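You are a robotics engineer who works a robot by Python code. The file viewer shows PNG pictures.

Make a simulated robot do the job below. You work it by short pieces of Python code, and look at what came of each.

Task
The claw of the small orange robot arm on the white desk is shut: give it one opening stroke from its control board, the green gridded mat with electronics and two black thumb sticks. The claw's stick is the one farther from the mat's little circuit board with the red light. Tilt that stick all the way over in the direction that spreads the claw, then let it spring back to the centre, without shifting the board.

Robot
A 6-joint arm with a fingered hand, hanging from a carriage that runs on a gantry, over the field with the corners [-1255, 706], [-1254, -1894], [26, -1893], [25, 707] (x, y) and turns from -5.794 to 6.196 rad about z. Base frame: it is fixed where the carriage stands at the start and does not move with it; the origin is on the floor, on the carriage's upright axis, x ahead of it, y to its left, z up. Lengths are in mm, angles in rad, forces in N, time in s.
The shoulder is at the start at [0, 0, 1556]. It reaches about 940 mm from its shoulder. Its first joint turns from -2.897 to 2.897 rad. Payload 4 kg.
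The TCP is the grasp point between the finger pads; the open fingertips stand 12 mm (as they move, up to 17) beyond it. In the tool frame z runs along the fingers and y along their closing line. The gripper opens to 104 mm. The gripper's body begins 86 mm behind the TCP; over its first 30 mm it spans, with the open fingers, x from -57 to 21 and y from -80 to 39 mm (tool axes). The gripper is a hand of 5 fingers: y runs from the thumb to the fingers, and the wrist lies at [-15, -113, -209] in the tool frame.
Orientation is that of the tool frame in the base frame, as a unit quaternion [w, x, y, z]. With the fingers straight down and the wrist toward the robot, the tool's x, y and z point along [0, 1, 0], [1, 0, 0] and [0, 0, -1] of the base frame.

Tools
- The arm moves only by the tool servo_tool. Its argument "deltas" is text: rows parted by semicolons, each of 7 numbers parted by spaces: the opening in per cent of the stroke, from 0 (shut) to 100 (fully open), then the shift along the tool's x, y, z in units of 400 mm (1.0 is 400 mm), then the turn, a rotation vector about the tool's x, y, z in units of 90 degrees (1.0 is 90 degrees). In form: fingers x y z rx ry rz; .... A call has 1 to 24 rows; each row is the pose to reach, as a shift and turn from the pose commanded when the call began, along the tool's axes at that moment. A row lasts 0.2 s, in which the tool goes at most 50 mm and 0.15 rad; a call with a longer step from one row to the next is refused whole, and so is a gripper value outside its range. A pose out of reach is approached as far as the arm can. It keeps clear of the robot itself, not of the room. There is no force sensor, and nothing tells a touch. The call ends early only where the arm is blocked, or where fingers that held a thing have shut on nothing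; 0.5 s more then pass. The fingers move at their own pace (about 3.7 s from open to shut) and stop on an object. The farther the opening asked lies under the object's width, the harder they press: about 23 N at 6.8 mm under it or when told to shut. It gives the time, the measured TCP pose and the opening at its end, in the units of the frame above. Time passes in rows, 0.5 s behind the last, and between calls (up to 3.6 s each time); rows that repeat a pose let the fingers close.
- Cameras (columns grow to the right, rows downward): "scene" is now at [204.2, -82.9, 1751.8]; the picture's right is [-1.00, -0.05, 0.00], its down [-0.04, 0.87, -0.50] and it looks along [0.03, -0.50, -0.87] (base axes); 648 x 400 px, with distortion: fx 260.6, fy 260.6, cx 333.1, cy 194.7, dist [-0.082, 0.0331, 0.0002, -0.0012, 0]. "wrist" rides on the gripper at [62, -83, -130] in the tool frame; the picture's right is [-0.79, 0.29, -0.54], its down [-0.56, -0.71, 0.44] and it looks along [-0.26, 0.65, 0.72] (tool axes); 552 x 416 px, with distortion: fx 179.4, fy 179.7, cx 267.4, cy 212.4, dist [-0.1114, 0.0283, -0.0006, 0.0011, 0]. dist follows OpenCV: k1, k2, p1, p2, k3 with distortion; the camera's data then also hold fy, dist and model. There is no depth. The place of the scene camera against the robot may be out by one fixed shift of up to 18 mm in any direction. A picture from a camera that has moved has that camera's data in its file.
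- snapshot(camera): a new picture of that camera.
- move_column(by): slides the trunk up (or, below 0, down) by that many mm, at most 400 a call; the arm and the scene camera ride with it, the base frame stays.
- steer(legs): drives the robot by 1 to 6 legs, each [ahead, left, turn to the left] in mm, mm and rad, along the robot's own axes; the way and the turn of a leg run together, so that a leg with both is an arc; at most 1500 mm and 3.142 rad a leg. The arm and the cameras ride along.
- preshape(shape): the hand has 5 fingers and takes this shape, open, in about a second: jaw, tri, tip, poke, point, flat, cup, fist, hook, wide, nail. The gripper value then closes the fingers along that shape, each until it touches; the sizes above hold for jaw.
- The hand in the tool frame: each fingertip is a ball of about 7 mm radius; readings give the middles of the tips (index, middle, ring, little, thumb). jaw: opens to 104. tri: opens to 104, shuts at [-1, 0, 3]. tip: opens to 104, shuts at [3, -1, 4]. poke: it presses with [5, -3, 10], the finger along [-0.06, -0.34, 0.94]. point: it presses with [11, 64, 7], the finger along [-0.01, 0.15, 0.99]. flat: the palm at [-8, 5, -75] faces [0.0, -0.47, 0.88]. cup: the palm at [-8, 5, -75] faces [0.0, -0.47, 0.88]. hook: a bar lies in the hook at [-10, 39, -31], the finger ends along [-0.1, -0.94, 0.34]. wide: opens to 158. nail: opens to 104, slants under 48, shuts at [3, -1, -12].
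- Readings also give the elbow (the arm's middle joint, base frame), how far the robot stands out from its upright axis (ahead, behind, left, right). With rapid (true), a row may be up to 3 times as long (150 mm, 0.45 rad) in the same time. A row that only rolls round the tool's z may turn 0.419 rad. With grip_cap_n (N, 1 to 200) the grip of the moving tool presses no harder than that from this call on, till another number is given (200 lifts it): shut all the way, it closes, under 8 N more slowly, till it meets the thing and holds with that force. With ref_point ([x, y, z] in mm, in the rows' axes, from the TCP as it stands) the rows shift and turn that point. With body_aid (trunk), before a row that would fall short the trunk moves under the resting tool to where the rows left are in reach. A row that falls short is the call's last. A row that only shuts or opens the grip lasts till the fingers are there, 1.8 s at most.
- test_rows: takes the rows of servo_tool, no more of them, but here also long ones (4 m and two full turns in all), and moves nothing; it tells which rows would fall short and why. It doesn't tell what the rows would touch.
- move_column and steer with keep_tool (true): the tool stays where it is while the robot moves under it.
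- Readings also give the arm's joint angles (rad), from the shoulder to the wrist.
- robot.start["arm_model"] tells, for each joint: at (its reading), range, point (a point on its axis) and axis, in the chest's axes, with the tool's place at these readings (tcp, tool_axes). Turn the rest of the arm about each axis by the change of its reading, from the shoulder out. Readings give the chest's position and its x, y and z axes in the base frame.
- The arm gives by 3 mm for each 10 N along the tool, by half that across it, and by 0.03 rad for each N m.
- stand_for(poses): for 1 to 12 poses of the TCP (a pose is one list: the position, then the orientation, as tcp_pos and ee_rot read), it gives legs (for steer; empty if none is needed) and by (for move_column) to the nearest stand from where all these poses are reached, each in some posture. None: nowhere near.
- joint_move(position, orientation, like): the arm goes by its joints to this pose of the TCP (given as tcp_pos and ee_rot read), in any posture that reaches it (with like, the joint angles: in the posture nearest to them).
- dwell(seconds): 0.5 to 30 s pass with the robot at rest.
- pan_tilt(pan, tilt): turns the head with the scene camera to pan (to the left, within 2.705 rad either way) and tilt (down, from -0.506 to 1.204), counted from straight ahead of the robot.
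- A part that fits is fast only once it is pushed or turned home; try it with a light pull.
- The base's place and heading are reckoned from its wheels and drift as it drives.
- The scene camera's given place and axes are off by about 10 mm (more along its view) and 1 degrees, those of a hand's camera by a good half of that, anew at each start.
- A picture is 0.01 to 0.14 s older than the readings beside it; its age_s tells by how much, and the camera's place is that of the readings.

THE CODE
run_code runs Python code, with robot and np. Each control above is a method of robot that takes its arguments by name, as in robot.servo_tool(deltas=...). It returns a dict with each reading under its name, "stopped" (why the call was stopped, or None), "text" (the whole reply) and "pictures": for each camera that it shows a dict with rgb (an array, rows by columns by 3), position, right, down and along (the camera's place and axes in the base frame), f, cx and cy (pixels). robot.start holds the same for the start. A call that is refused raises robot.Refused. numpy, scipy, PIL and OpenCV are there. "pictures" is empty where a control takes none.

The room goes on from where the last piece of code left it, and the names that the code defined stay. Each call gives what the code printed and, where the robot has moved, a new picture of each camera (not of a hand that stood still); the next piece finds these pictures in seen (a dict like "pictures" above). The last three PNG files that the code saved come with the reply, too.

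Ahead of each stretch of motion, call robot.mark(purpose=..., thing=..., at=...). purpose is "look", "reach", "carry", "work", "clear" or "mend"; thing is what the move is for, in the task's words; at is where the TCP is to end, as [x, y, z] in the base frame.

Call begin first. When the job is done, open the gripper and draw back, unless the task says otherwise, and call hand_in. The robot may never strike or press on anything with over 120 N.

Request:
begin()

```text
The code runs in /workdir/runs/start0.
time_s: 0.0
tcp_pos: [2.5, -535.1, 1033.0]
ee_rot: [0.0, 0.707, 0.707, -0.001]
grip_width: 103.8
shape: jaw
fingertips: [[10.8, 57.6, 2.9], [-9.9, 60.0, 3.8], [-30.6, 58.9, 0.6], [-55.2, 55.3, -18.2], [-0.2, -59.1, 1.8]]
joint angles: [1.908, 0.946, 0.0, 0.272, -1.415, -0.958, -0.602]
elbow: [-110.4, -308.7, 1368.7]
trunk travel left (down, up): [-506.0, 92.0]
robot x, y, heading: [-0.6, -0.3, -0.007]
stands out: [265.0, 235.0, 96.0, 604.0]
chest position: [0.1, 0.4, 1555.7]
chest axes: [[1.0, 0.0, 0.0], [0.0, 1.0, 0.0], [0.0, 0.0, 1.0]]
head pan, tilt: [-1.52, 1.049]
at 0 s; pictures: scene, wrist
```

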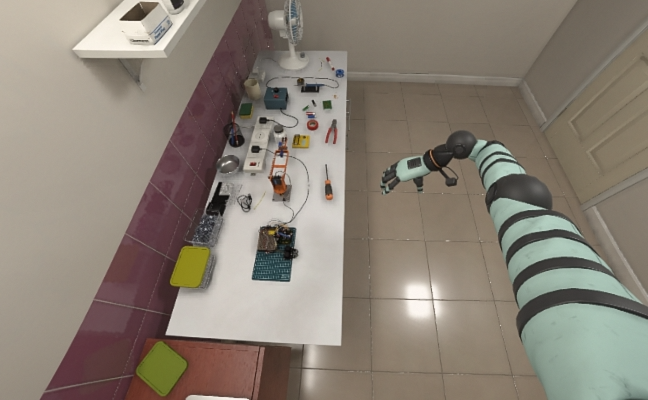

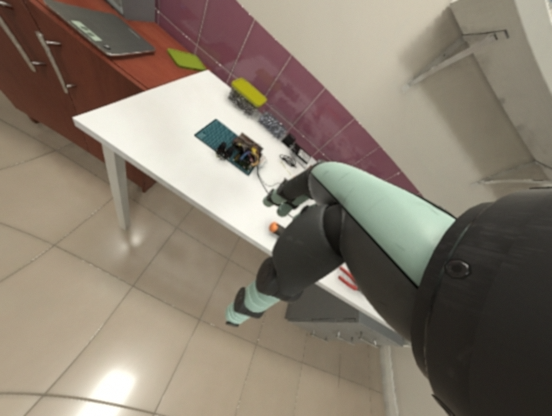

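```python
from PIL import Image
import cv2, json
s=robot.start
for k,v in s.items():
    if k not in('pictures',): print(k, v)
for c,p in s['pictures'].items():
    print(c,{k:v for k,v in p.items() if k!='rgb'})
def crop(p,box,sc,name):
    im=Image.fromarray(p['rgb']).crop(box)
    im=im.resize((im.width*sc,im.height*sc),Image.BICUBIC); im.save(name)
crop(s['pictures']['scene'],(220,120,350,300),6,'a.png')
crop(s['pictures']['wrist'],(180,100,320,220),7,'b.png')
```

```text
stopped None
text time_s: 0.0
tcp_pos: [2.5, -535.1, 1033.0]
ee_rot: [0.0, 0.707, 0.707, -0.001]
grip_width: 103.8
shape: jaw
fingertips: [[10.8, 57.6, 2.9], [-9.9, 60.0, 3.8], [-30.6, 58.9, 0.6], [-55.2, 55.3, -18.2], [-0.2, -59.1, 1.8]]
joint angles: [1.908, 0.946, 0.0, 0.272, -1.415, -0.958, -0.602]
elbow: [-110.4, -308.7, 1368.7]
trunk travel left (down, up): [-506.0, 92.0]
robot x, y, heading: [-0.6, -0.3, -0.007]
stands out: [265.0, 235.0, 96.0, 604.0]
chest position: [0.1, 0.4, 1555.7]
chest axes: [[1.0, 0.0, 0.0], [0.0, 1.0, 0.0], [0.0, 0.0, 1.0]]
head pan, tilt: [-1.52, 1.049]
time_s 0.0
tcp_pos [2.5, -535.1, 1033.0]
ee_rot [0.0, 0.707, 0.707, -0.001]
grip_width 103.8
shape jaw
fingertips [[10.8, 57.6, 2.9], [-9.9, 60.0, 3.8], [-30.6, 58.9, 0.6], [-55.2, 55.3, -18.2], [-0.2, -59.1, 1.8]]
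joint angles [1.908, 0.946, 0.0, 0.272, -1.415, -0.958, -0.602]
elbow [-110.4, -308.7, 1368.7]
trunk travel left (down, up) [-506.0, 92.0]
robot x, y, heading [-0.6, -0.3, -0.007]
stands out [265.0, 235.0, 96.0, 604.0]
chest position [0.1, 0.4, 1555.7]
chest axes [[1.0, 0.0, 0.0], [0.0, 1.0, 0.0], [0.0, 0.0, 1.0]]
head pan, tilt [-1.52, 1.049]
arm_model {'at': [1.90799, 0.94614, 0.0, 0.27262, -1.41616, -0.95853, -0.60196], 'range': [[-2.86234, 2.86234], [-1.15192, 2.16421], [0.0, 0.0], [0.03491, 2.56563], [-1.46608, 1.46608], [-2.00713, 2.00713], [-3.00197, 3.00197]], 'point': [[0.0, 0.0, 102.8], [0.0, 0.0, 0.0], [-30.3, -86.3, -65.9], [-108.1, -308.4, -189.4], [-180.3, -514.1, -309.4], [-111.1, -550.3, -313.5], [-69.0, -550.3, -369.4]], 'axis': [[0.0, 0.0, -1.0], [-0.9437, 0.3309, 0.0], [0.0, 0.0, 0.0], [-0.9437, 0.3309, 0.0], [0.1141, 0.3254, -0.9387], [-0.4522, -0.8243, -0.3407], [0.6018, -0.0001, -0.7987]], 'slides': [False, False, False, False, False, False, False], 'tcp': [2.3, -535.3, -522.8], 'tool_axes': [[0.0, 1.0, -0.0001], [1.0, 0.0, 0.0], [0.0, -0.0001, -1.0]]}
scene {'position': array([ 204.2,  -82.9, 1751.8]), 'right': array([-0.9987, -0.0503,  0.    ]), 'down': array([-0.0436,  0.866 , -0.4982]), 'along': array([ 0.025 , -0.4976, -0.8671]), 'f': 260.6, 'cx': 333.1, 'cy': 194.7, 'fy': 260.6, 'dist': array([-0.082 ,  0.0331,  0.0002, -0.0012,  0.    ]), 'model': 'radial', 'age_s': 0.042}
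wrist {'position': array([ -81.7, -472.4, 1162.6]), 'right': array([ 0.287 , -0.7886,  0.5438]), 'down': array([-0.7057, -0.558 , -0.4367]), 'along': array([ 0.6478, -0.2584, -0.7166]), 'f': 179.4, 'cx': 267.4, 'cy': 212.4, 'fy': 179.7, 'dist': array([-0.1114,  0.0283, -0.0006,  0.0011,  0.    ]), 'model': 'radial', 'age_s': 0.048}
at 0 s; pictures: a.png, b.png
```

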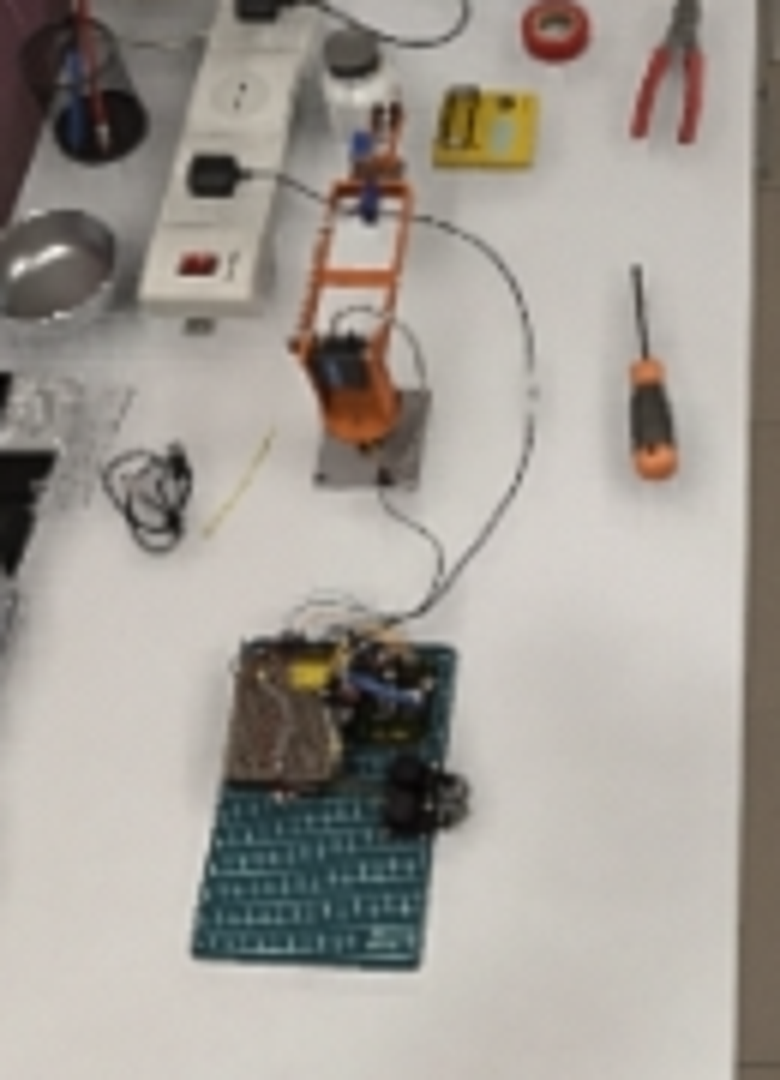

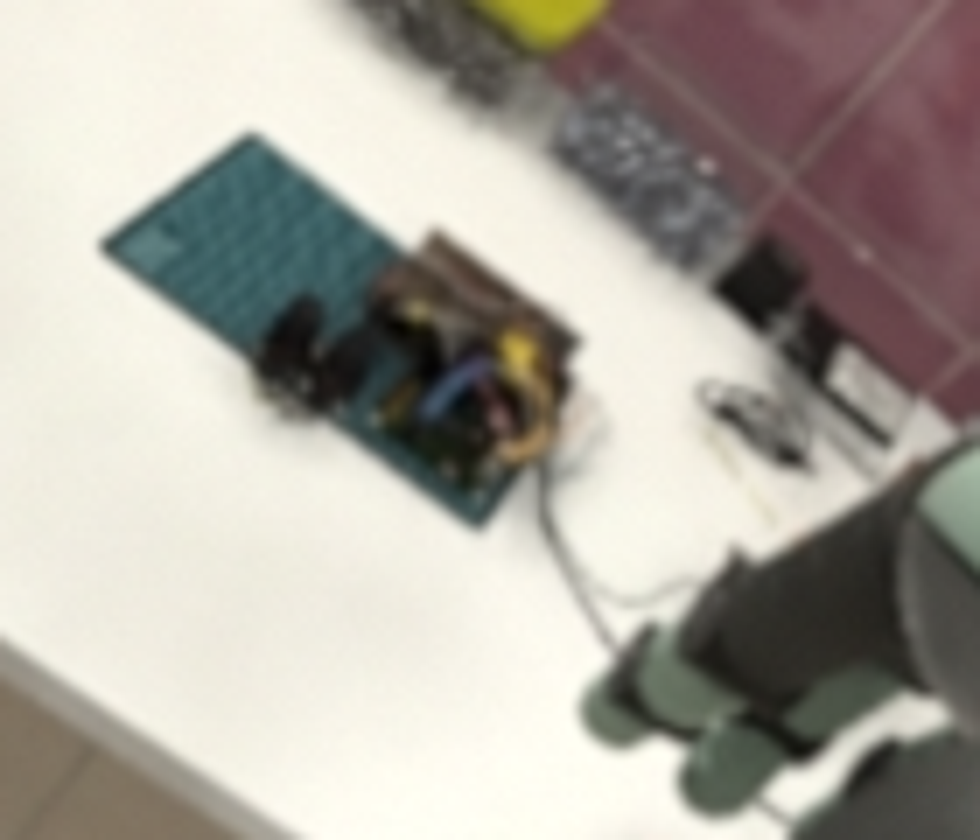

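```python
from scipy.spatial.transform import Rotation as Rot
def K(p): return np.array([[p['f'],0,p['cx']],[0,p.get('fy',p['f']),p['cy']],[0,0,1.]])
def ray(p,uv):
    n=cv2.undistortPointsIter(np.array([[uv]],float),K(p),np.array(p['dist'],float),None,None,(cv2.TERM_CRITERIA_COUNT|cv2.TERM_CRITERIA_EPS,100,1e-9))[0,0]
    d=n[0]*np.array(p['right'])+n[1]*np.array(p['down'])+np.array(p['along'])
    return np.array(p['position'],float),d/np.linalg.norm(d)
def proj(p,X):
    X=np.atleast_2d(np.array(X,float))-p['position']
    C=np.stack([X@p['right'],X@p['down'],X@p['along']],1)
    return cv2.projectPoints(C,np.zeros(3),np.zeros(3),K(p),np.array(p['dist'],float))[0][:,0]
def tri(obs):
    A=np.zeros((3,3));b=np.zeros(3);rs=[ray(p,uv) for p,uv in obs]
    for o,d in rs:
        M=np.eye(3)-np.outer(d,d);A+=M;b+=M@o
    X=np.linalg.solve(A,b)
    return X.round(1),[round(float(np.linalg.norm(np.cross(X-o,d))),1) for o,d in rs]
def onz(p,uv,z):
    o,d=ray(p,uv);return (o+d*(z-o[2])/d[2]).round(1)
S0=s['pictures']['scene'];W0=s['pictures']['wrist']
a=lambda x,y:(220+(x+.5)/6-.5,120+(y+.5)/6-.5)
b=lambda x,y:(180+(x+.5)/7-.5,100+(y+.5)/7-.5)
for n,u,v in [('c near wall',a(192,958),b(252,130)),('c near edge',a(420,968),b(100,245)),('c far edge',a(458,646),b(480,530)),('stick1',a(402,810),b(300,315)),('stick2',a(405,775),b(352,350))]:
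    print(n,tri([(S0,u),(W0,v)]))
print('desk corner',tri([(S0,(341,345)),(W0,(73,117))]))
print('desk corner2',tri([(S0,(166,335)),(W0,(208,70))]))
```

```text
c near wall (array([ 528.7, -282. ,  743.7]), [7.8, 7.8])
c near edge (array([ 382.7, -283.7,  743.3]), [7.0, 7.0])
c far edge (array([ 382.4, -502.8,  742.9]), [5.2, 5.2])
stick1 (array([ 401.4, -376.7,  766.8]), [5.0, 5.0])
stick2 (array([ 403.8, -402.9,  765.4]), [7.3, 7.3])
desk corner (array([182.6, -76.5, 740.3]), [8.0, 8.0])
desk corner2 (array([799.3, -73.9, 743.6]), [12.8, 12.8])
at 0 s; pictures: none, as the robot has not moved
```

```python
from scipy.optimize import least_squares
am=s['arm_model'];q0=np.array(am['at']);P=np.array(am['point']);AX=np.array(am['axis']);RG=np.array(am['range'])
T0=np.array(am['tcp']);R0=np.array(am['tool_axes']).T
idx=[0,1,3,4,5,6]
def fk(q,pts=False):
    R=np.eye(3);t=np.zeros(3);out=[]
    for i in idx:
        out.append(R@P[i]+t)
        Ri=Rot.from_rotvec(AX[i]/np.linalg.norm(AX[i])*(q[i]-q0[i])).as_matrix()
        t=R@(P[i]-Ri@P[i])+t;R=R@Ri
    if pts: return R@T0+t,R@R0,np.array(out)
    return R@T0+t,R@R0
def ik(pos,R,seed=None):
    seed=q0 if seed is None else np.array(seed)
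    def full(x):
        q=np.zeros(7);q[idx]=x;return q
    def f(x):
        p,Rm=fk(full(x));return np.r_[p-pos,200*Rot.from_matrix(R.T@Rm).as_rotvec()]
    r=least_squares(f,np.clip(seed[idx],RG[idx,0]+1e-3,RG[idx,1]-1e-3),bounds=(RG[idx,0],RG[idx,1]))
    return full(r.x),np.linalg.norm(r.fun)
Rd=np.array([[0,1,0],[1,0,0],[0,0,-1.]]).T
np.set_printoptions(precision=3,suppress=True,linewidth=160)
for z in (742,850,900,950): print(z,'claw',onz(S0,(284,139),z),'base',onz(S0,(282,193),z))
rng=np.random.default_rng(0)
for by in (-100,-380,-600):
  for dz in (0,-200,-350,-500):
    for yaw in (-0.8,0,0.8):
        R=Rot.from_euler('z',yaw).as_matrix()@Rd
        q,e=ik(np.array([400,-377,790.])-np.array([0,by,1556+dz]),R)
        print(by,dz,yaw,q,round(e,1), (fk(q,True)[2][2:4]+[0,by,1556+dz]).round().tolist())
```

```text
742 claw [ 501.3 -978.9  742. ] base [ 463.2 -659.7  742. ]
850 claw [ 469.5 -883.1  850. ] base [ 435.5 -598.   850. ]
900 claw [ 454.8 -838.7  900. ] base [ 422.7 -569.4  900. ]
950 claw [ 440.1 -794.4  950. ] base [ 409.9 -540.9  950. ]
-100 0 -0.8 [ 0.553  0.203  0.     0.835  0.161 -0.403  0.135] 0.0 [[96.0, -159.0, 1195.0], [260.0, -261.0, 1038.0]]
-100 0 0 [ 0.891  0.437  0.     0.428 -0.526 -0.371 -0.572] 0.0 [[121.0, -250.0, 1231.0], [224.0, -377.0, 1043.0]]
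-100 0 0.8 [ 0.907  0.632  0.     0.154 -0.692 -0.596 -1.232] 44.0 [[155.0, -299.0, 1275.0], [246.0, -415.0, 1074.0]]
-100 -200 -0.8 [ 0.508  0.036  0.     1.706  0.382 -1.087 -0.106] 0.0 [[45.0, -125.0, 982.0], [262.0, -246.0, 987.0]]
-100 -200 0 [ 0.969  0.229  0.     1.479 -1.139 -0.993  0.207] 0.0 [[69.0, -200.0, 998.0], [210.0, -406.0, 995.0]]
-100 -200 0.8 [ 0.989  0.705  0.     0.591 -1.466 -0.94  -0.411] 14.3 [[150.0, -327.0, 1094.0], [274.0, -517.0, 991.0]]
-100 -350 -0.8 [ 0.75   0.204  0.     2.036 -0.89  -1.609  0.929] 0.0 [[82.0, -177.0, 845.0], [241.0, -324.0, 969.0]]
-100 -350 0 [ 0.963  0.266  0.     1.877 -1.466 -1.059  0.707] 47.6 [[77.0, -211.0, 853.0], [207.0, -397.0, 955.0]]
-100 -350 0.8 [ 0.941  1.161  0.     0.035 -1.466 -0.991 -0.383] 71.8 [[212.0, -391.0, 1091.0], [338.0, -565.0, 966.0]]
-100 -500 -0.8 [ 0.714  1.507  0.     0.035 -1.466 -1.696  1.539] 172.4 [[285.0, -347.0, 1069.0], [470.0, -508.0, 1025.0]]
-100 -500 0 [ 0.884  1.439  0.     0.035 -1.466 -1.152  0.514] 150.8 [[239.0, -392.0, 1044.0], [392.0, -579.0, 983.0]]
-100 -500 0.8 [ 0.846  1.397  0.     0.035 -1.466 -1.112 -0.123] 141.3 [[250.0, -382.0, 1028.0], [408.0, -561.0, 957.0]]
-380 0 -0.8 [-0.403  0.094  0.     0.944  0.759 -0.617  0.62 ] 0.0 [[67.0, -351.0, 1185.0], [244.0, -276.0, 1028.0]]
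-380 0 0 [ 0.051 -0.062  0.     1.166 -0.034 -0.459 -0.026] 0.0 [[14.0, -381.0, 1179.0], [217.0, -391.0, 1034.0]]
-380 0 0.8 [ 0.418  0.177  0.     0.832 -0.754 -0.6   -0.652] 0.0 [[94.0, -422.0, 1193.0], [266.0, -498.0, 1030.0]]
-380 -200 -0.8 [-0.466  0.021  0.     1.745  1.466 -0.963 -0.273] 9.2 [[41.0, -360.0, 981.0], [263.0, -248.0, 992.0]]
-380 -200 0 [ 0.066 -0.202  0.     1.946 -0.087 -1.098  0.025] 0.0 [[-39.0, -377.0, 980.0], [210.0, -394.0, 986.0]]
-380 -200 0.8 [ 0.48   0.09   0.     1.662 -1.466 -0.958  0.255] 8.9 [[63.0, -413.0, 985.0], [284.0, -528.0, 993.0]]
-380 -350 -0.8 [ 0.03   0.079  0.     2.229 -1.085 -2.007  1.693] 11.8 [[67.0, -382.0, 834.0], [274.0, -388.0, 972.0]]
-380 -350 0 [ 0.005 -0.074  0.     2.313  0.136 -1.593 -0.14 ] 0.0 [[9.0, -380.0, 828.0], [226.0, -381.0, 951.0]]
-380 -350 0.8 [ 0.414  1.086  0.     0.035 -1.466 -0.971  0.037] 158.9 [[320.0, -521.0, 1064.0], [508.0, -603.0, 923.0]]
-380 -500 -0.8 [-0.006  1.405  0.     0.035 -1.466 -2.007  2.27 ] 216.8 [[377.0, -378.0, 1031.0], [616.0, -376.0, 962.0]]
-380 -500 0 [ 0.129  1.439  0.     0.035 -1.466 -1.623  1.293] 231.2 [[374.0, -428.0, 1044.0], [614.0, -460.0, 983.0]]
-380 -500 0.8 [ 0.25   1.368  0.     0.035 -1.466 -1.207  0.39 ] 216.0 [[364.0, -473.0, 1017.0], [593.0, -532.0, 939.0]]
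-600 0 -0.8 [-0.87   0.578  0.     0.145  0.763 -0.589  1.18 ] 14.1 [[153.0, -419.0, 1262.0], [239.0, -316.0, 1052.0]]
-600 0 0 [-0.728  0.166  0.     0.874  0.468 -0.479  0.389] 0.0 [[74.0, -534.0, 1191.0], [218.0, -406.0, 1035.0]]
-600 0 0.8 [-0.307  0.159  0.     0.892 -0.321 -0.444 -0.263] 0.0 [[92.0, -571.0, 1191.0], [278.0, -512.0, 1036.0]]
-600 -200 -0.8 [-0.899  0.287  0.     1.303  1.466 -0.941  0.171] 43.2 [[89.0, -489.0, 1006.0], [242.0, -296.0, 973.0]]
-600 -200 0 [-0.82   0.061  0.     1.697  1.045 -1.037 -0.27 ] 0.0 [[41.0, -556.0, 983.0], [211.0, -374.0, 992.0]]
-600 -200 0.8 [-0.227  0.027  0.     1.726 -0.746 -1.069  0.205] 0.0 [[46.0, -589.0, 981.0], [289.0, -533.0, 989.0]]
-600 -350 -0.8 [-0.445  0.228  0.     1.981 -1.035 -2.007  2.083] 59.4 [[110.0, -548.0, 848.0], [308.0, -453.0, 965.0]]
-600 -350 0 [-0.425  0.203  0.     2.083 -1.154 -1.845  1.486] 0.0 [[103.0, -554.0, 845.0], [294.0, -467.0, 979.0]]
-600 -350 0.8 [-0.175  0.169  0.     2.062 -1.466 -1.22   0.988] 33.6 [[99.0, -583.0, 842.0], [313.0, -545.0, 963.0]]
-600 -500 -0.8 [-0.492  1.419  0.     0.035 -1.466 -2.007  2.737] 162.2 [[332.0, -422.0, 1036.0], [544.0, -308.0, 970.0]]
-600 -500 0 [-0.521  1.464  0.     0.035 -1.466 -2.007  2.038] 182.6 [[328.0, -412.0, 1053.0], [538.0, -291.0, 998.0]]
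-600 -500 0.8 [-0.271  1.454  0.     0.035 -1.466 -1.324  0.86 ] 183.1 [[364.0, -499.0, 1049.0], [597.0, -434.0, 992.0]]
at 0 s; pictures: none, as the robot has not moved
```

```python
for by in (0,-200):
  for dz in (-100,-150,-200,-250):
    for yaw in (-1.57,-0.8,-0.3,0):
        R=Rot.from_euler('z',yaw).as_matrix()@Rd
        q,e=ik(np.array([400,-377,775.])-np.array([0,by,1556+dz]),R,[0.7,0.2,0,1.2,0,-0.6,0])
        print(by,dz,yaw,q,round(e,1), (fk(q,True)[2][2:4]+[0,by,1556+dz]).round().tolist())
q=q0
for t in np.linspace(0,1,9):
    p=np.array([2.5,-535,883])*(1-t)+t*np.array([310,-430,875.])
    q,e=ik(p-[0,0,1406],Rd,q);print(p,q,round(e,1))
```

```text
0 -100 -1.57 [ 0.485  0.451  0.     0.73   0.757 -0.684  0.448] 0.0 [[175.0, -92.0, 1134.0], [363.0, -192.0, 1006.0]]
0 -100 -0.8 [ 0.775  0.256  0.     1.061  0.019 -0.672  0.008] 0.0 [[94.0, -92.0, 1102.0], [257.0, -252.0, 1004.0]]
0 -100 -0.3 [ 0.975  0.368  0.     0.882 -0.495 -0.657 -0.251] 0.0 [[96.0, -141.0, 1119.0], [220.0, -325.0, 1006.0]]
0 -100 0 [ 1.043  0.537  0.     0.58  -0.696 -0.624 -0.486] 0.0 [[113.0, -194.0, 1152.0], [216.0, -371.0, 1011.0]]
0 -150 -1.57 [ 0.467  0.398  0.     0.991  0.917 -0.828  0.241] 0.0 [[161.0, -81.0, 1074.0], [371.0, -187.0, 993.0]]
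0 -150 -0.8 [ 0.775  0.211  0.     1.283  0.023 -0.849  0.003] 0.0 [[83.0, -81.0, 1046.0], [256.0, -250.0, 990.0]]
0 -150 -0.3 [ 0.991  0.319  0.     1.125 -0.599 -0.823 -0.119] 0.0 [[84.0, -128.0, 1061.0], [215.0, -328.0, 992.0]]
0 -150 0 [ 1.061  0.458  0.     0.894 -0.851 -0.798 -0.275] 0.0 [[98.0, -174.0, 1085.0], [211.0, -377.0, 995.0]]
0 -200 -1.57 [ 0.45   0.399  0.     1.162  1.109 -0.921  0.014] 0.0 [[163.0, -79.0, 1024.0], [384.0, -185.0, 985.0]]
0 -200 -0.8 [ 0.773  0.195  0.     1.459  0.03  -1.009 -0.004] 0.0 [[78.0, -77.0, 995.0], [256.0, -250.0, 978.0]]
0 -200 -0.3 [ 1.01   0.312  0.     1.298 -0.746 -0.954  0.044] 0.0 [[80.0, -128.0, 1010.0], [212.0, -337.0, 982.0]]
0 -200 0 [ 1.078  0.448  0.     1.081 -1.032 -0.905 -0.059] 0.0 [[93.0, -173.0, 1033.0], [208.0, -388.0, 986.0]]
0 -250 -1.57 [ 0.437  0.438  0.     1.285  1.334 -0.976 -0.246] 0.0 [[175.0, -82.0, 981.0], [401.0, -187.0, 981.0]]
0 -250 -0.8 [ 0.771  0.201  0.     1.605  0.044 -1.16  -0.017] 0.0 [[80.0, -78.0, 945.0], [258.0, -251.0, 966.0]]
0 -250 -0.3 [ 1.034  0.343  0.     1.423 -0.958 -1.055  0.267] 0.0 [[83.0, -139.0, 965.0], [210.0, -353.0, 976.0]]
0 -250 0 [ 1.093  0.479  0.     1.21  -1.244 -0.971  0.186] 0.0 [[95.0, -183.0, 990.0], [209.0, -404.0, 981.0]]
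-200 -100 -1.57 [-0.025  0.262  0.     1.002  1.209 -0.872  0.489] 0.0 [[134.0, -197.0, 1103.0], [357.0, -191.0, 993.0]]
-200 -100 -0.8 [ 0.22  -0.04   0.     1.426  0.475 -0.765  0.14 ] 0.0 [[22.0, -205.0, 1079.0], [251.0, -256.0, 997.0]]
-200 -100 -0.3 [ 0.551 -0.055  0.     1.447 -0.206 -0.75  -0.061] 0.0 [[14.0, -209.0, 1079.0], [215.0, -332.0, 998.0]]
-200 -100 0 [ 0.715  0.017  0.     1.36  -0.582 -0.771 -0.177] 0.0 [[33.0, -229.0, 1081.0], [210.0, -383.0, 997.0]]
-200 -150 -1.57 [-0.037  0.26   0.     1.189  1.446 -0.92   0.201] 0.0 [[133.0, -195.0, 1052.0], [372.0, -186.0, 985.0]]
-200 -150 -0.8 [ 0.197 -0.06   0.     1.609  0.587 -0.907  0.02 ] 0.0 [[14.0, -203.0, 1029.0], [255.0, -251.0, 986.0]]
-200 -150 -0.3 [ 0.563 -0.083  0.     1.633 -0.256 -0.905 -0.009] 0.0 [[5.0, -203.0, 1028.0], [213.0, -334.0, 986.0]]
-200 -150 0 [ 0.74  -0.     0.     1.544 -0.716 -0.905 -0.03 ] 0.0 [[28.0, -225.0, 1030.0], [208.0, -390.0, 986.0]]
-200 -200 -1.57 [-0.006  0.194  0.     1.423  1.466 -0.935  0.059] 26.8 [[109.0, -199.0, 994.0], [357.0, -198.0, 968.0]]
-200 -200 -0.8 [ 0.162 -0.049  0.     1.761  0.775 -1.033 -0.165] 0.0 [[19.0, -203.0, 979.0], [264.0, -243.0, 976.0]]
-200 -200 -0.3 [ 0.584 -0.086  0.     1.792 -0.348 -1.054  0.077] 0.0 [[4.0, -203.0, 978.0], [212.0, -340.0, 974.0]]
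-200 -200 0 [ 0.772  0.017  0.     1.693 -0.925 -1.017  0.185] 0.0 [[31.0, -231.0, 981.0], [210.0, -404.0, 978.0]]
-200 -250 -1.57 [ 0.018  0.129  0.     1.645  1.466 -0.943 -0.05 ] 52.0 [[85.0, -201.0, 938.0], [334.0, -206.0, 951.0]]
-200 -250 -0.8 [ 0.114  0.013  0.     1.881  1.113 -1.132 -0.493] 0.0 [[42.0, -205.0, 931.0], [286.0, -233.0, 973.0]]
-200 -250 -0.3 [ 0.63  -0.058  0.     1.926 -0.561 -1.196  0.262] 0.0 [[13.0, -209.0, 929.0], [212.0, -354.0, 965.0]]
-200 -250 0 [ 0.807  0.083  0.     1.809 -1.253 -1.096  0.521] 0.0 [[47.0, -249.0, 935.0], [217.0, -427.0, 977.0]]
[   2.5 -535.   883. ] [ 1.908  0.944  0.     0.276 -1.418 -0.959 -0.599] 0.0
[  40.938 -521.875  882.   ] [ 1.847  0.894  0.     0.367 -1.466 -0.95  -0.483] 7.8
[  79.375 -508.75   881.   ] [ 1.78   0.865  0.     0.408 -1.466 -0.937 -0.417] 16.7
[ 117.812 -495.625  880.   ] [ 1.707  0.819  0.     0.491 -1.466 -0.928 -0.332] 23.5
[ 156.25 -482.5   879.  ] [ 1.627  0.727  0.     0.676 -1.466 -0.925 -0.21 ] 27.0
[ 194.688 -469.375  878.   ] [ 1.546  0.589  0.     0.959 -1.466 -0.927 -0.065] 23.8
[ 233.125 -456.25   877.   ] [ 1.471  0.542  0.     1.067 -1.466 -0.929  0.026] 16.0
[ 271.562 -443.125  876.   ] [ 1.395  0.53   0.     1.112 -1.466 -0.934  0.101] 6.0
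[ 310. -430.  875.] [ 1.314  0.525  0.     1.131 -1.428 -0.942  0.141] 0.0
at 0 s; pictures: none, as the robot has not moved
```

```python
def Rq(q): return Rot.from_quat([q[1],q[2],q[3],q[0]]).as_matrix()
def Rz(a): return Rot.from_euler('z',a).as_matrix()
def rows_for(p0,Ra,poses):
    out=[]
    for g,p,R in poses:
        d=Ra.T@(np.array(p)-p0)/400; r=Rot.from_matrix(Ra.T@R).as_rotvec()/(np.pi/2)
        out.append(' '.join(f'{v:.5f}' for v in [g,*d,*r]))
    return '; '.join(out)
def line(p0,Ra,p1,Rb,n,g0,g1=None):
    g1=g0 if g1 is None else g1
    rv=Rot.from_matrix(Ra.T@Rb).as_rotvec();out=[]
    for i in range(1,n+1):
        t=i/n;u=0.5*t+0.5*(3*t*t-2*t**3)
        out.append((g0+(g1-g0)*t,np.array(p0)*(1-u)+np.array(p1)*u,Ra@Rot.from_rotvec(rv*u).as_matrix()))
    return out
def show(r):
    print({k:r[k] for k in ('time_s','stopped','tcp_pos','ee_rot','grip_width','shape','fingertips','joint angles','chest position') if k in r})
tgt=np.array([330,-420,850.]);Rt=Rz(-0.5)@Rd
robot.mark(purpose='reach',thing="the claw's thumb stick",at=tgt.tolist())
r=robot.move_column(by=-150);show(r)
cp=np.array(r['tcp_pos']);cR=Rq(r['ee_rot'])
rows=rows_for(cp,cR,line(cp,cR,tgt,Rt,11,100))
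t=robot.test_rows(deltas=rows);print(t['text'])
```

```text
{'time_s': 2.4, 'stopped': None, 'tcp_pos': [3.2, -535.1, 884.2], 'ee_rot': [0.0, 0.707, 0.707, -0.001], 'grip_width': 103.8, 'shape': 'jaw', 'fingertips': [[10.8, 57.6, 2.9], [-9.9, 60.0, 3.8], [-30.6, 58.9, 0.6], [-55.2, 55.3, -18.2], [-0.2, -59.1, 1.8]], 'joint angles': [1.908, 0.946, 0.0, 0.276, -1.421, -0.958, -0.597], 'chest position': [0.2, -0.4, 1406.7]}
would fall short: row 1, 2, 3, 4, 5, 6, 7, 8, 9, 10, 11 (row 1: joint 4 at its end (1 is at the shoulder); short by 9.0 mm and 0.017 rad; another posture of the arm reaches the last pose; with body_aid the robot looks for a place from which the rows are in reach)
fingertips at the last pose, as now bent (base frame): [[385.0, -438.0, 847.0], [376.0, -457.0, 846.0], [366.0, -476.0, 850.0], [351.0, -495.0, 868.0], [277.0, -392.0, 848.0]]
at 2 s; pictures: scene, wrist
```

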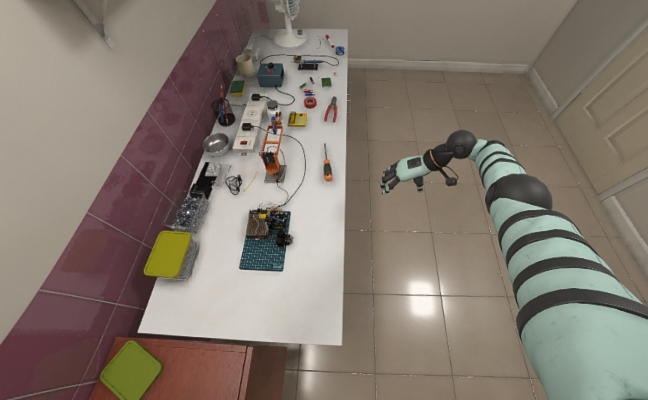

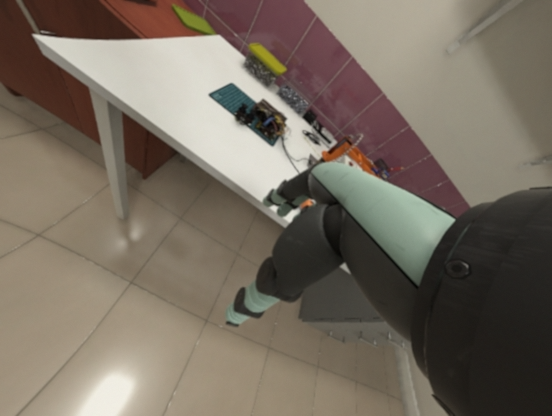

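```python
S1=seen['scene'];W1=seen['wrist']
crop(S1,(230,195,305,280),12,'a.png');crop(S1,(250,95,305,190),10,'b.png');crop(W1,(200,75,300,150),9,'c.png')
def line2(p0,Ra,p1,Rb,n,g,pw):
    rv=Rot.from_matrix(Ra.T@Rb).as_rotvec();out=[]
    for i in range(1,n+1):
        t=i/n;u=0.5*t+0.5*(3*t*t-2*t**3);w=1-(1-u)**pw
        out.append((g,np.array(p0)*(1-u)+np.array(p1)*u,Ra@Rot.from_rotvec(rv*w).as_matrix()))
    return out
for pw in (1,2,3):
    L=line2(cp,cR,tgt,Rt,11,100,pw);q=np.array(r['joint angles'])
    for g,p,R in L:
        q,e=ik(p-[0,0,1406.7],R,q);print(q,round(e,1))
    print(pw,robot.test_rows(deltas=rows_for(cp,cR,L))['text'])
```

```text
[ 1.88   0.889  0.     0.387 -1.466 -0.952 -0.481] 4.0
[ 1.84   0.846  0.     0.457 -1.466 -0.938 -0.398] 11.8
[ 1.786  0.762  0.     0.61  -1.466 -0.927 -0.271] 18.8
[ 1.72   0.596  0.     0.935 -1.466 -0.926 -0.084] 19.2
[ 1.655  0.496  0.     1.133 -1.466 -0.932  0.064] 10.5
[ 1.583  0.445  0.     1.237 -1.452 -0.947  0.183] 0.0
[ 1.495  0.384  0.     1.322 -1.338 -0.968  0.219] 0.0
[ 1.402  0.335  0.     1.382 -1.203 -0.991  0.228] 0.0
[ 1.312  0.299  0.     1.421 -1.058 -1.01   0.217] 0.0
[ 1.231  0.276  0.     1.442 -0.921 -1.024  0.195] 0.0
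[ 1.167  0.263  0.     1.451 -0.811 -1.031  0.173] 0.0
1 would fall short: row 1, 2, 3, 4, 5, 6, 7, 8, 9, 10, 11 (row 1: joint 4 at its end (1 is at the shoulder); short by 9.0 mm and 0.017 rad; another posture of the arm reaches the last pose; with body_aid the robot looks for a place from which the rows are in reach)
fingertips at the last pose, as now bent (base frame): [[385.0, -438.0, 847.0], [376.0, -457.0, 846.0], [366.0, -476.0, 850.0], [351.0, -495.0, 868.0], [277.0, -392.0, 848.0]]
[ 1.882  0.878  0.     0.41  -1.466 -0.947 -0.454] 5.4
[ 1.842  0.81   0.     0.53  -1.466 -0.93  -0.329] 14.2
[ 1.786  0.659  0.     0.824 -1.466 -0.925 -0.136] 19.1
[ 1.727  0.516  0.     1.105 -1.466 -0.931  0.048] 12.8
[ 1.66   0.451  0.     1.238 -1.466 -0.946  0.19 ] 1.3
[ 1.575  0.386  0.     1.335 -1.372 -0.97   0.245] 0.0
[ 1.481  0.333  0.     1.401 -1.248 -0.994  0.258] 0.0
[ 1.385  0.296  0.     1.44  -1.116 -1.013  0.247] 0.0
[ 1.297  0.274  0.     1.456 -0.991 -1.025  0.222] 0.0
[ 1.222  0.265  0.     1.457 -0.886 -1.03   0.195] 0.0
[ 1.167  0.263  0.     1.451 -0.811 -1.031  0.173] 0.0
2 would fall short: row 1, 2, 3, 4, 5, 6, 7, 8, 9, 10, 11 (row 1: joint 4 at its end (1 is at the shoulder); short by 11.0 mm and 0.035 rad; another posture of the arm reaches the last pose; with body_aid the robot looks for a place from which the rows are in reach)
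fingertips at the last pose, as now bent (base frame): [[385.0, -438.0, 847.0], [376.0, -457.0, 846.0], [366.0, -476.0, 850.0], [351.0, -495.0, 868.0], [277.0, -392.0, 848.0]]
[ 1.884  0.866  0.     0.434 -1.466 -0.942 -0.427] 6.6
[ 1.844  0.772  0.     0.611 -1.466 -0.926 -0.263] 15.7
[ 1.789  0.588  0.     0.971 -1.466 -0.926 -0.041] 16.6
[ 1.73   0.484  0.     1.178 -1.466 -0.938  0.126] 7.5
[ 1.658  0.421  0.     1.292 -1.435 -0.958  0.235] 0.0
[ 1.569  0.36   0.     1.375 -1.331 -0.982  0.267] 0.0
[ 1.475  0.316  0.     1.426 -1.214 -1.003  0.268] 0.0
[ 1.381  0.287  0.     1.452 -1.094 -1.018  0.25 ] 0.0
[ 1.295  0.271  0.     1.461 -0.981 -1.027  0.223] 0.0
[ 1.222  0.264  0.     1.458 -0.884 -1.031  0.195] 0.0
[ 1.167  0.263  0.     1.451 -0.811 -1.031  0.173] 0.0
3 would fall short: row 1, 2, 3, 4, 5, 6, 7, 8, 9, 10, 11 (row 1: joint 4 at its end (1 is at the shoulder); short by 11.0 mm and 0.035 rad; another posture of the arm reaches the last pose; with body_aid the robot looks for a place from which the rows are in reach)
fingertips at the last pose, as now bent (base frame): [[385.0, -438.0, 847.0], [376.0, -457.0, 846.0], [366.0, -476.0, 850.0], [351.0, -495.0, 868.0], [277.0, -392.0, 848.0]]
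at 2 s; pictures: scene, wrist, a.png, b.png, c.png
```

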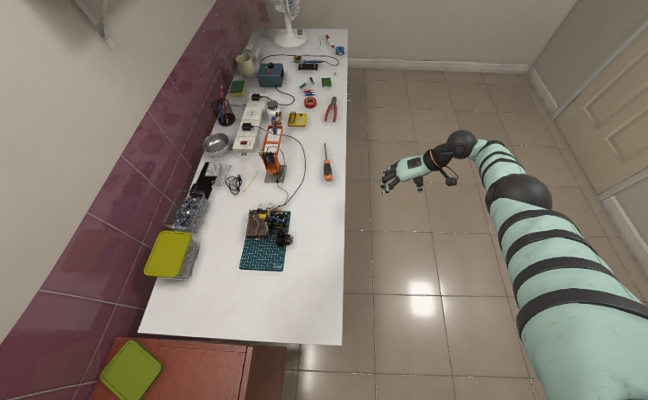

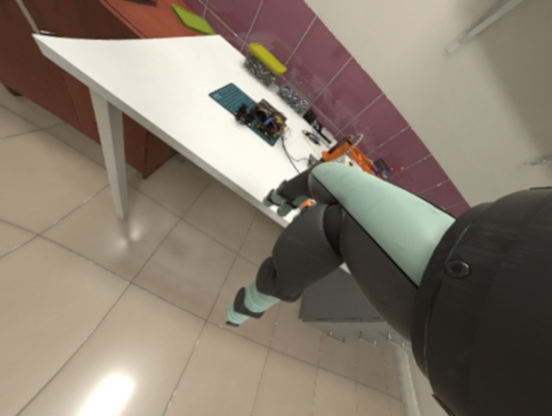

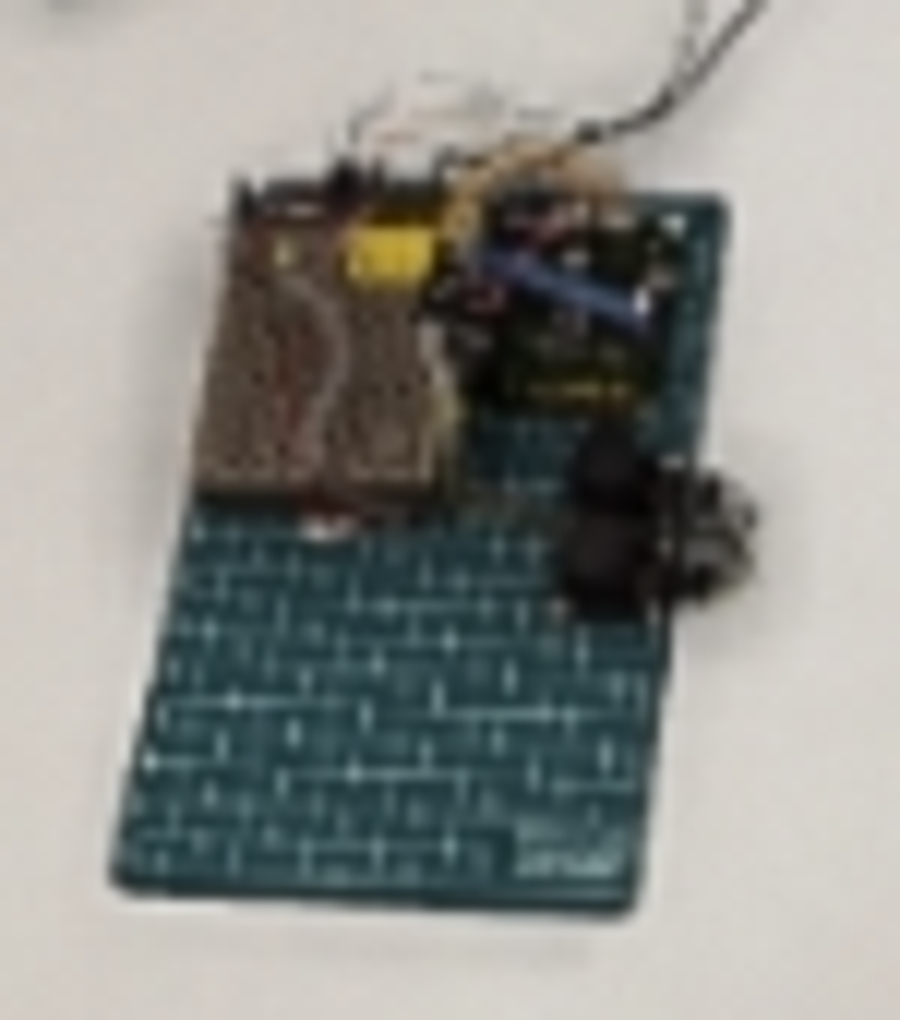

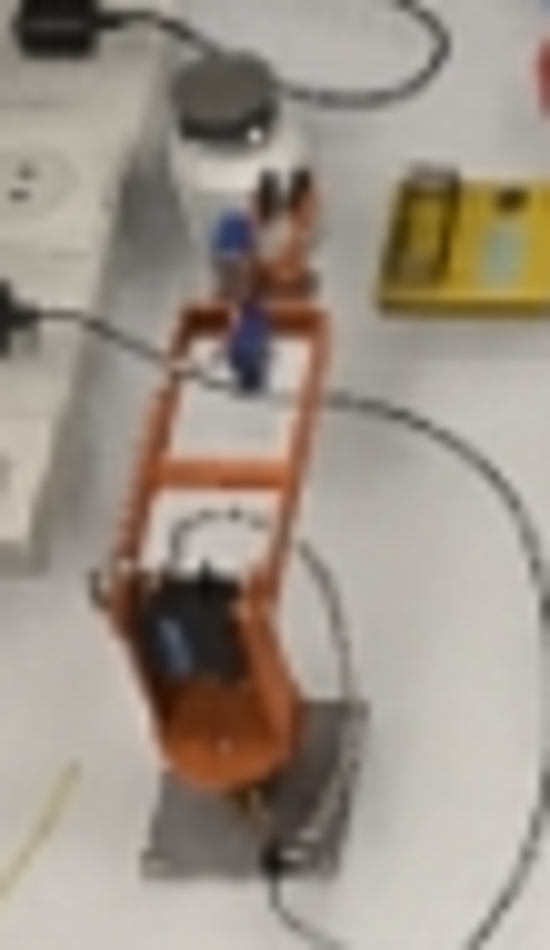

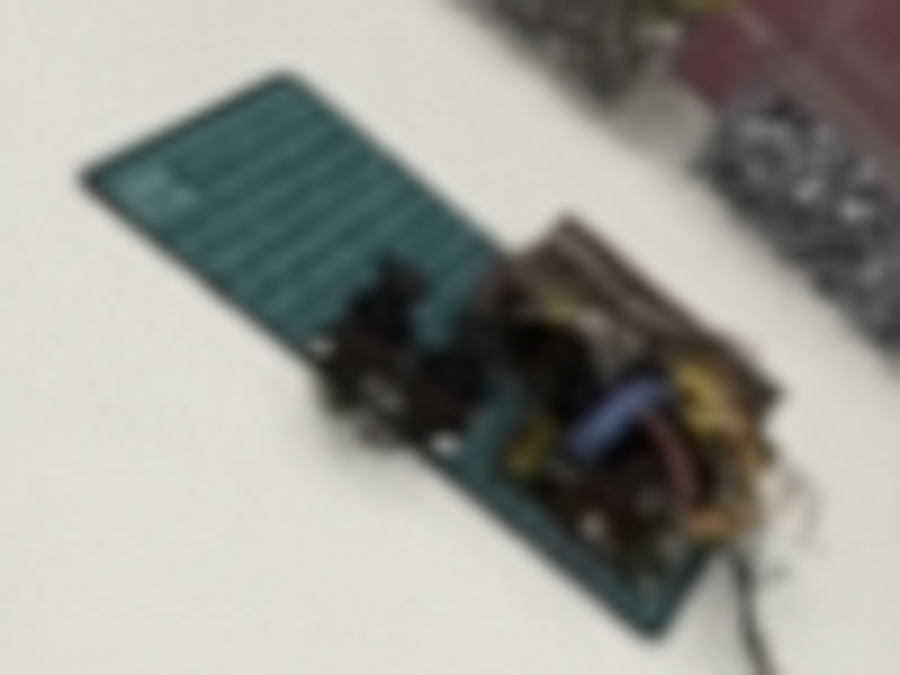

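```python
qa=np.array(r['joint angles']);ch=np.array(r['chest position'])
qb,e=ik(tgt-ch,Rt,[1.167,0.263,0,1.451,-0.811,-1.031,0.173])
pa,Ra_=fk(qa);off=cp-(pa+ch)
L=[];n=12
for i in range(1,n+1):
    t=i/n;u=0.5*t+0.5*(3*t*t-2*t**3)
    p,R=fk(qa*(1-u)+qb*u);L.append((100,p+ch+off*(1-u),R));print(L[-1][1])
rows=rows_for(cp,cR,L)
tt=robot.test_rows(deltas=rows)['text'];print(tt)
if 'would fall short: row' not in tt and min(p[2] for g,p,R in L)>815:
    robot.mark(purpose='reach',thing="the claw's thumb stick",at=tgt.tolist())
    r=robot.servo_tool(deltas=rows);show(r);cp,cR=tgt.copy(),Rt.copy()
```

```text
[  20.26  -538.936  875.68 ]
[  43.689 -542.471  865.389]
[  72.568 -544.219  854.711]
[ 105.672 -542.819  844.923]
[ 141.448 -537.266  837.077]
[ 178.095 -527.096  831.909]
[ 213.739 -512.506  829.774]
[ 246.646 -494.362  830.619]
[ 275.425 -474.114  833.989]
[ 299.15  -453.61   839.078]
[ 317.37  -434.894  844.816]
[ 330. -420.  850.]
every row is in reach
fingertips at the last pose, as now bent (base frame): [[385.0, -438.0, 847.0], [376.0, -457.0, 846.0], [366.0, -476.0, 850.0], [351.0, -495.0, 868.0], [277.0, -392.0, 848.0]]
{'time_s': 5.3, 'stopped': None, 'tcp_pos': [328.1, -419.7, 850.3], 'ee_rot': [0.0, 0.86, 0.511, 0.002], 'grip_width': 103.8, 'shape': 'jaw', 'fingertips': [[10.8, 57.6, 2.9], [-9.9, 60.0, 3.8], [-30.6, 58.9, 0.6], [-55.2, 55.3, -18.2], [-0.2, -59.1, 1.8]], 'joint angles': [1.171, 0.262, 0.0, 1.456, -0.822, -1.031, 0.182], 'chest position': [0.1, -0.6, 1406.7]}
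at 5 s; pictures: scene, wrist
```

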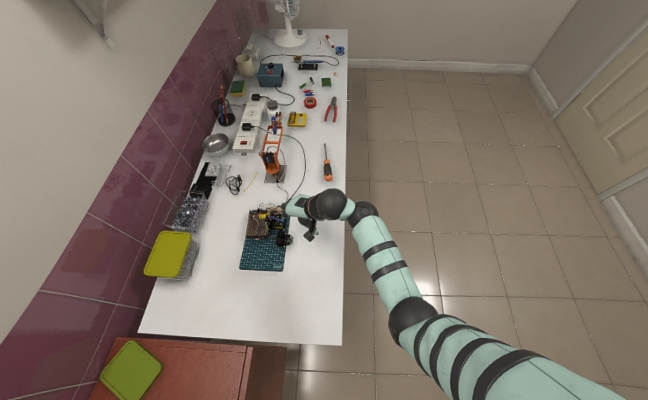

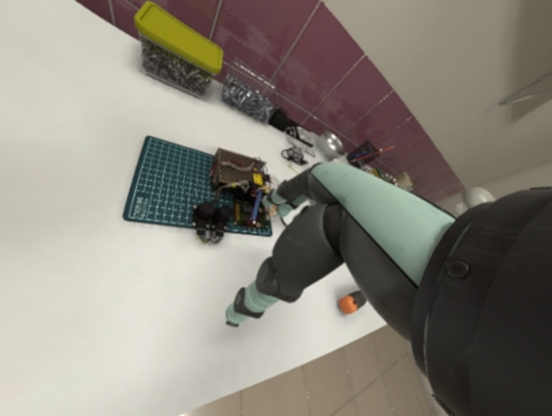

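```python
S2=seen['scene'];W2=seen['wrist']
def crop(p,box,sc,name,gam=1.0,pts=None):
    A=(255*(p['rgb']/255.)**gam).astype(np.uint8)
    im=Image.fromarray(A).crop(box)
    im=np.array(im.resize((im.width*sc,im.height*sc),Image.BICUBIC))
    if pts is not None:
        for u,v in proj(p,pts):
            cv2.circle(im,(int((u-box[0]+.5)*sc),int((v-box[1]+.5)*sc)),2,(255,0,0),-1)
    if name: Image.fromarray(im).save(name)
    return im
crop(W2,(180,140,290,255),9,'a.png',0.7);crop(W2,(185,192,245,250),16,'b.png',0.5)
print({k:v for k,v in W2.items() if k!='rgb'})
```

```text
{'position': array([ 283.6, -325.5,  980.6]), 'right': array([-0.126, -0.831,  0.543]), 'down': array([-0.886, -0.152, -0.438]), 'along': array([ 0.446, -0.536, -0.717]), 'f': 179.4, 'cx': 267.4, 'cy': 212.4, 'fy': 179.7, 'dist': array([-0.111,  0.028, -0.001,  0.001,  0.   ]), 'model': 'radial', 'age_s': 0.033}
at 5 s; pictures: a.png, b.png
```

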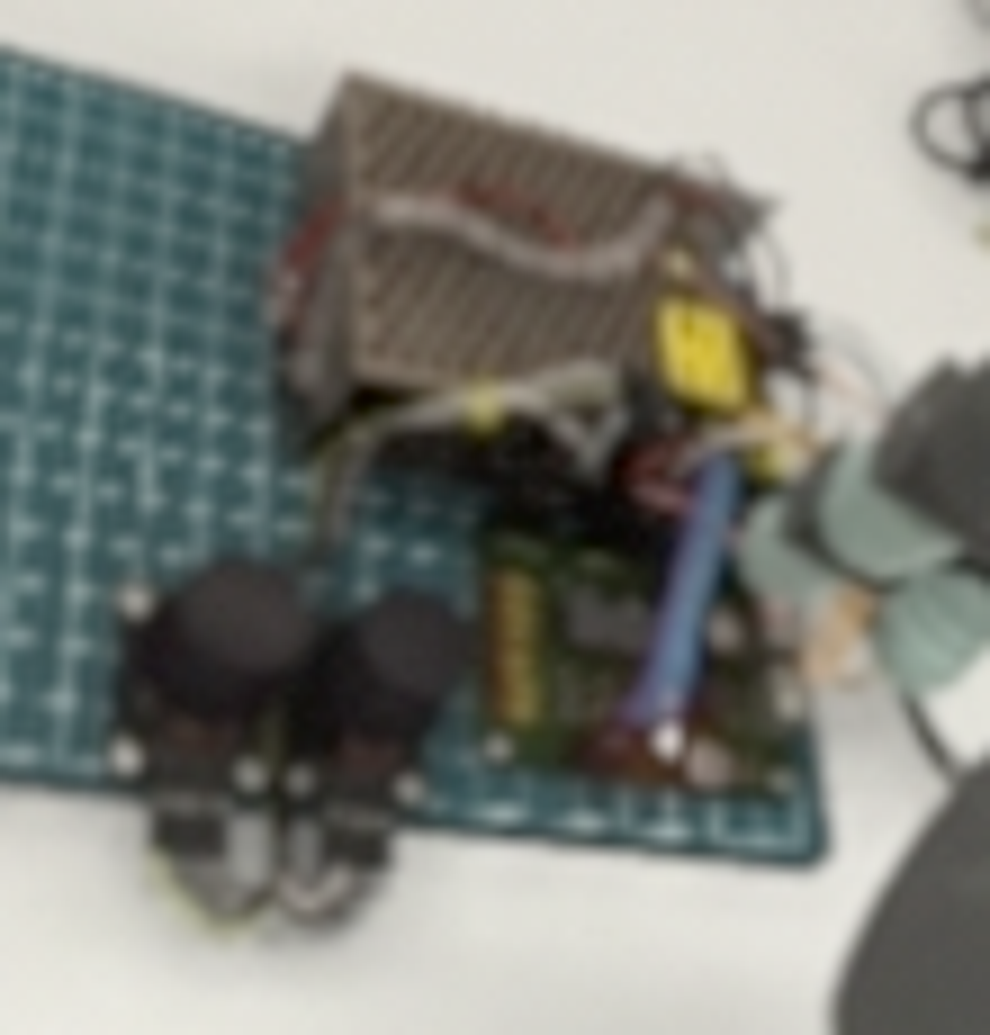

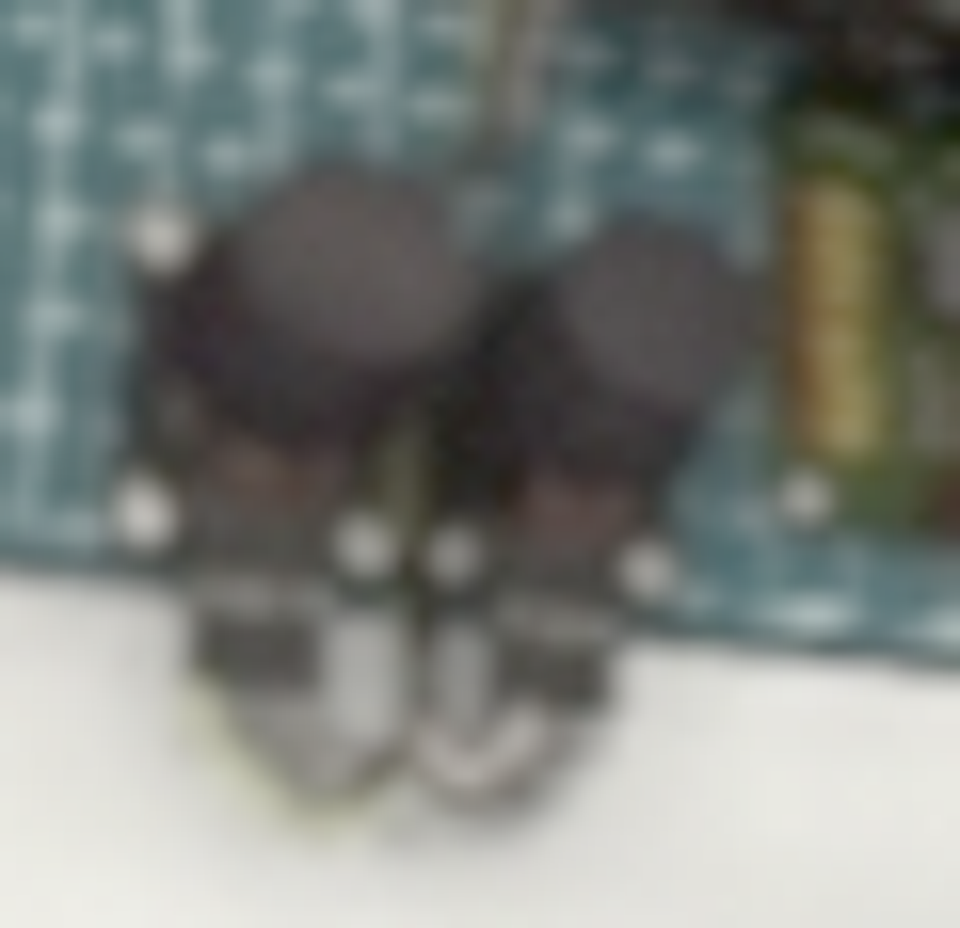

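```python
r2=r
def tips(r): return np.array(r['tcp_pos'])+np.array(r['fingertips'])@Rq(r['ee_rot']).T
crop(W2,(210,160,330,340),6,'a.png',0.7,tips(r2))
crop(W2,(110,125,290,250),6,'b.png',0.8)
def U(box,sc): return lambda x,y:(box[0]+(x+.5)/sc-.5,box[1]+(y+.5)/sc-.5)
w2=U((185,192),16);w2a=U((180,140),9);w1=U((200,75),9);s1=U((230,195),12)
print(tri([(W2,w2(355,265)),(W1,w1(398,280))]),tri([(W2,w2(355,265)),(S1,s1(595,548))]))
print(tri([(W2,w2(655,310)),(S1,s1(602,455))]))
print('corner',tri([(W2,w2a(830,865)),(W1,w1(655,645)),(W0,b(480,530))]))
for z in (770,775,780,785):print(onz(W2,w2(355,265),z),onz(W2,w2(655,310),z))
```

```text
(array([ 402.6, -382.7,  772. ]), [0.7, 0.7]) (array([ 401.3, -378.8,  771.8]), [4.5, 4.5])
(array([ 401.7, -404.9,  774.1]), [3.6, 3.6])
corner (array([ 388.3, -508.5,  739.2]), [0.5, 1.2, 1.6])
[ 404.2 -383.9  770. ] [ 404.6 -410.4  770. ]
[ 401.3 -382.5  775. ] [ 401.8 -408.4  775. ]
[ 398.4 -381.1  780. ] [ 398.9 -406.4  780. ]
[ 395.6 -379.7  785. ] [ 396.  -404.4  785. ]
at 5 s; pictures: a.png, b.png
```

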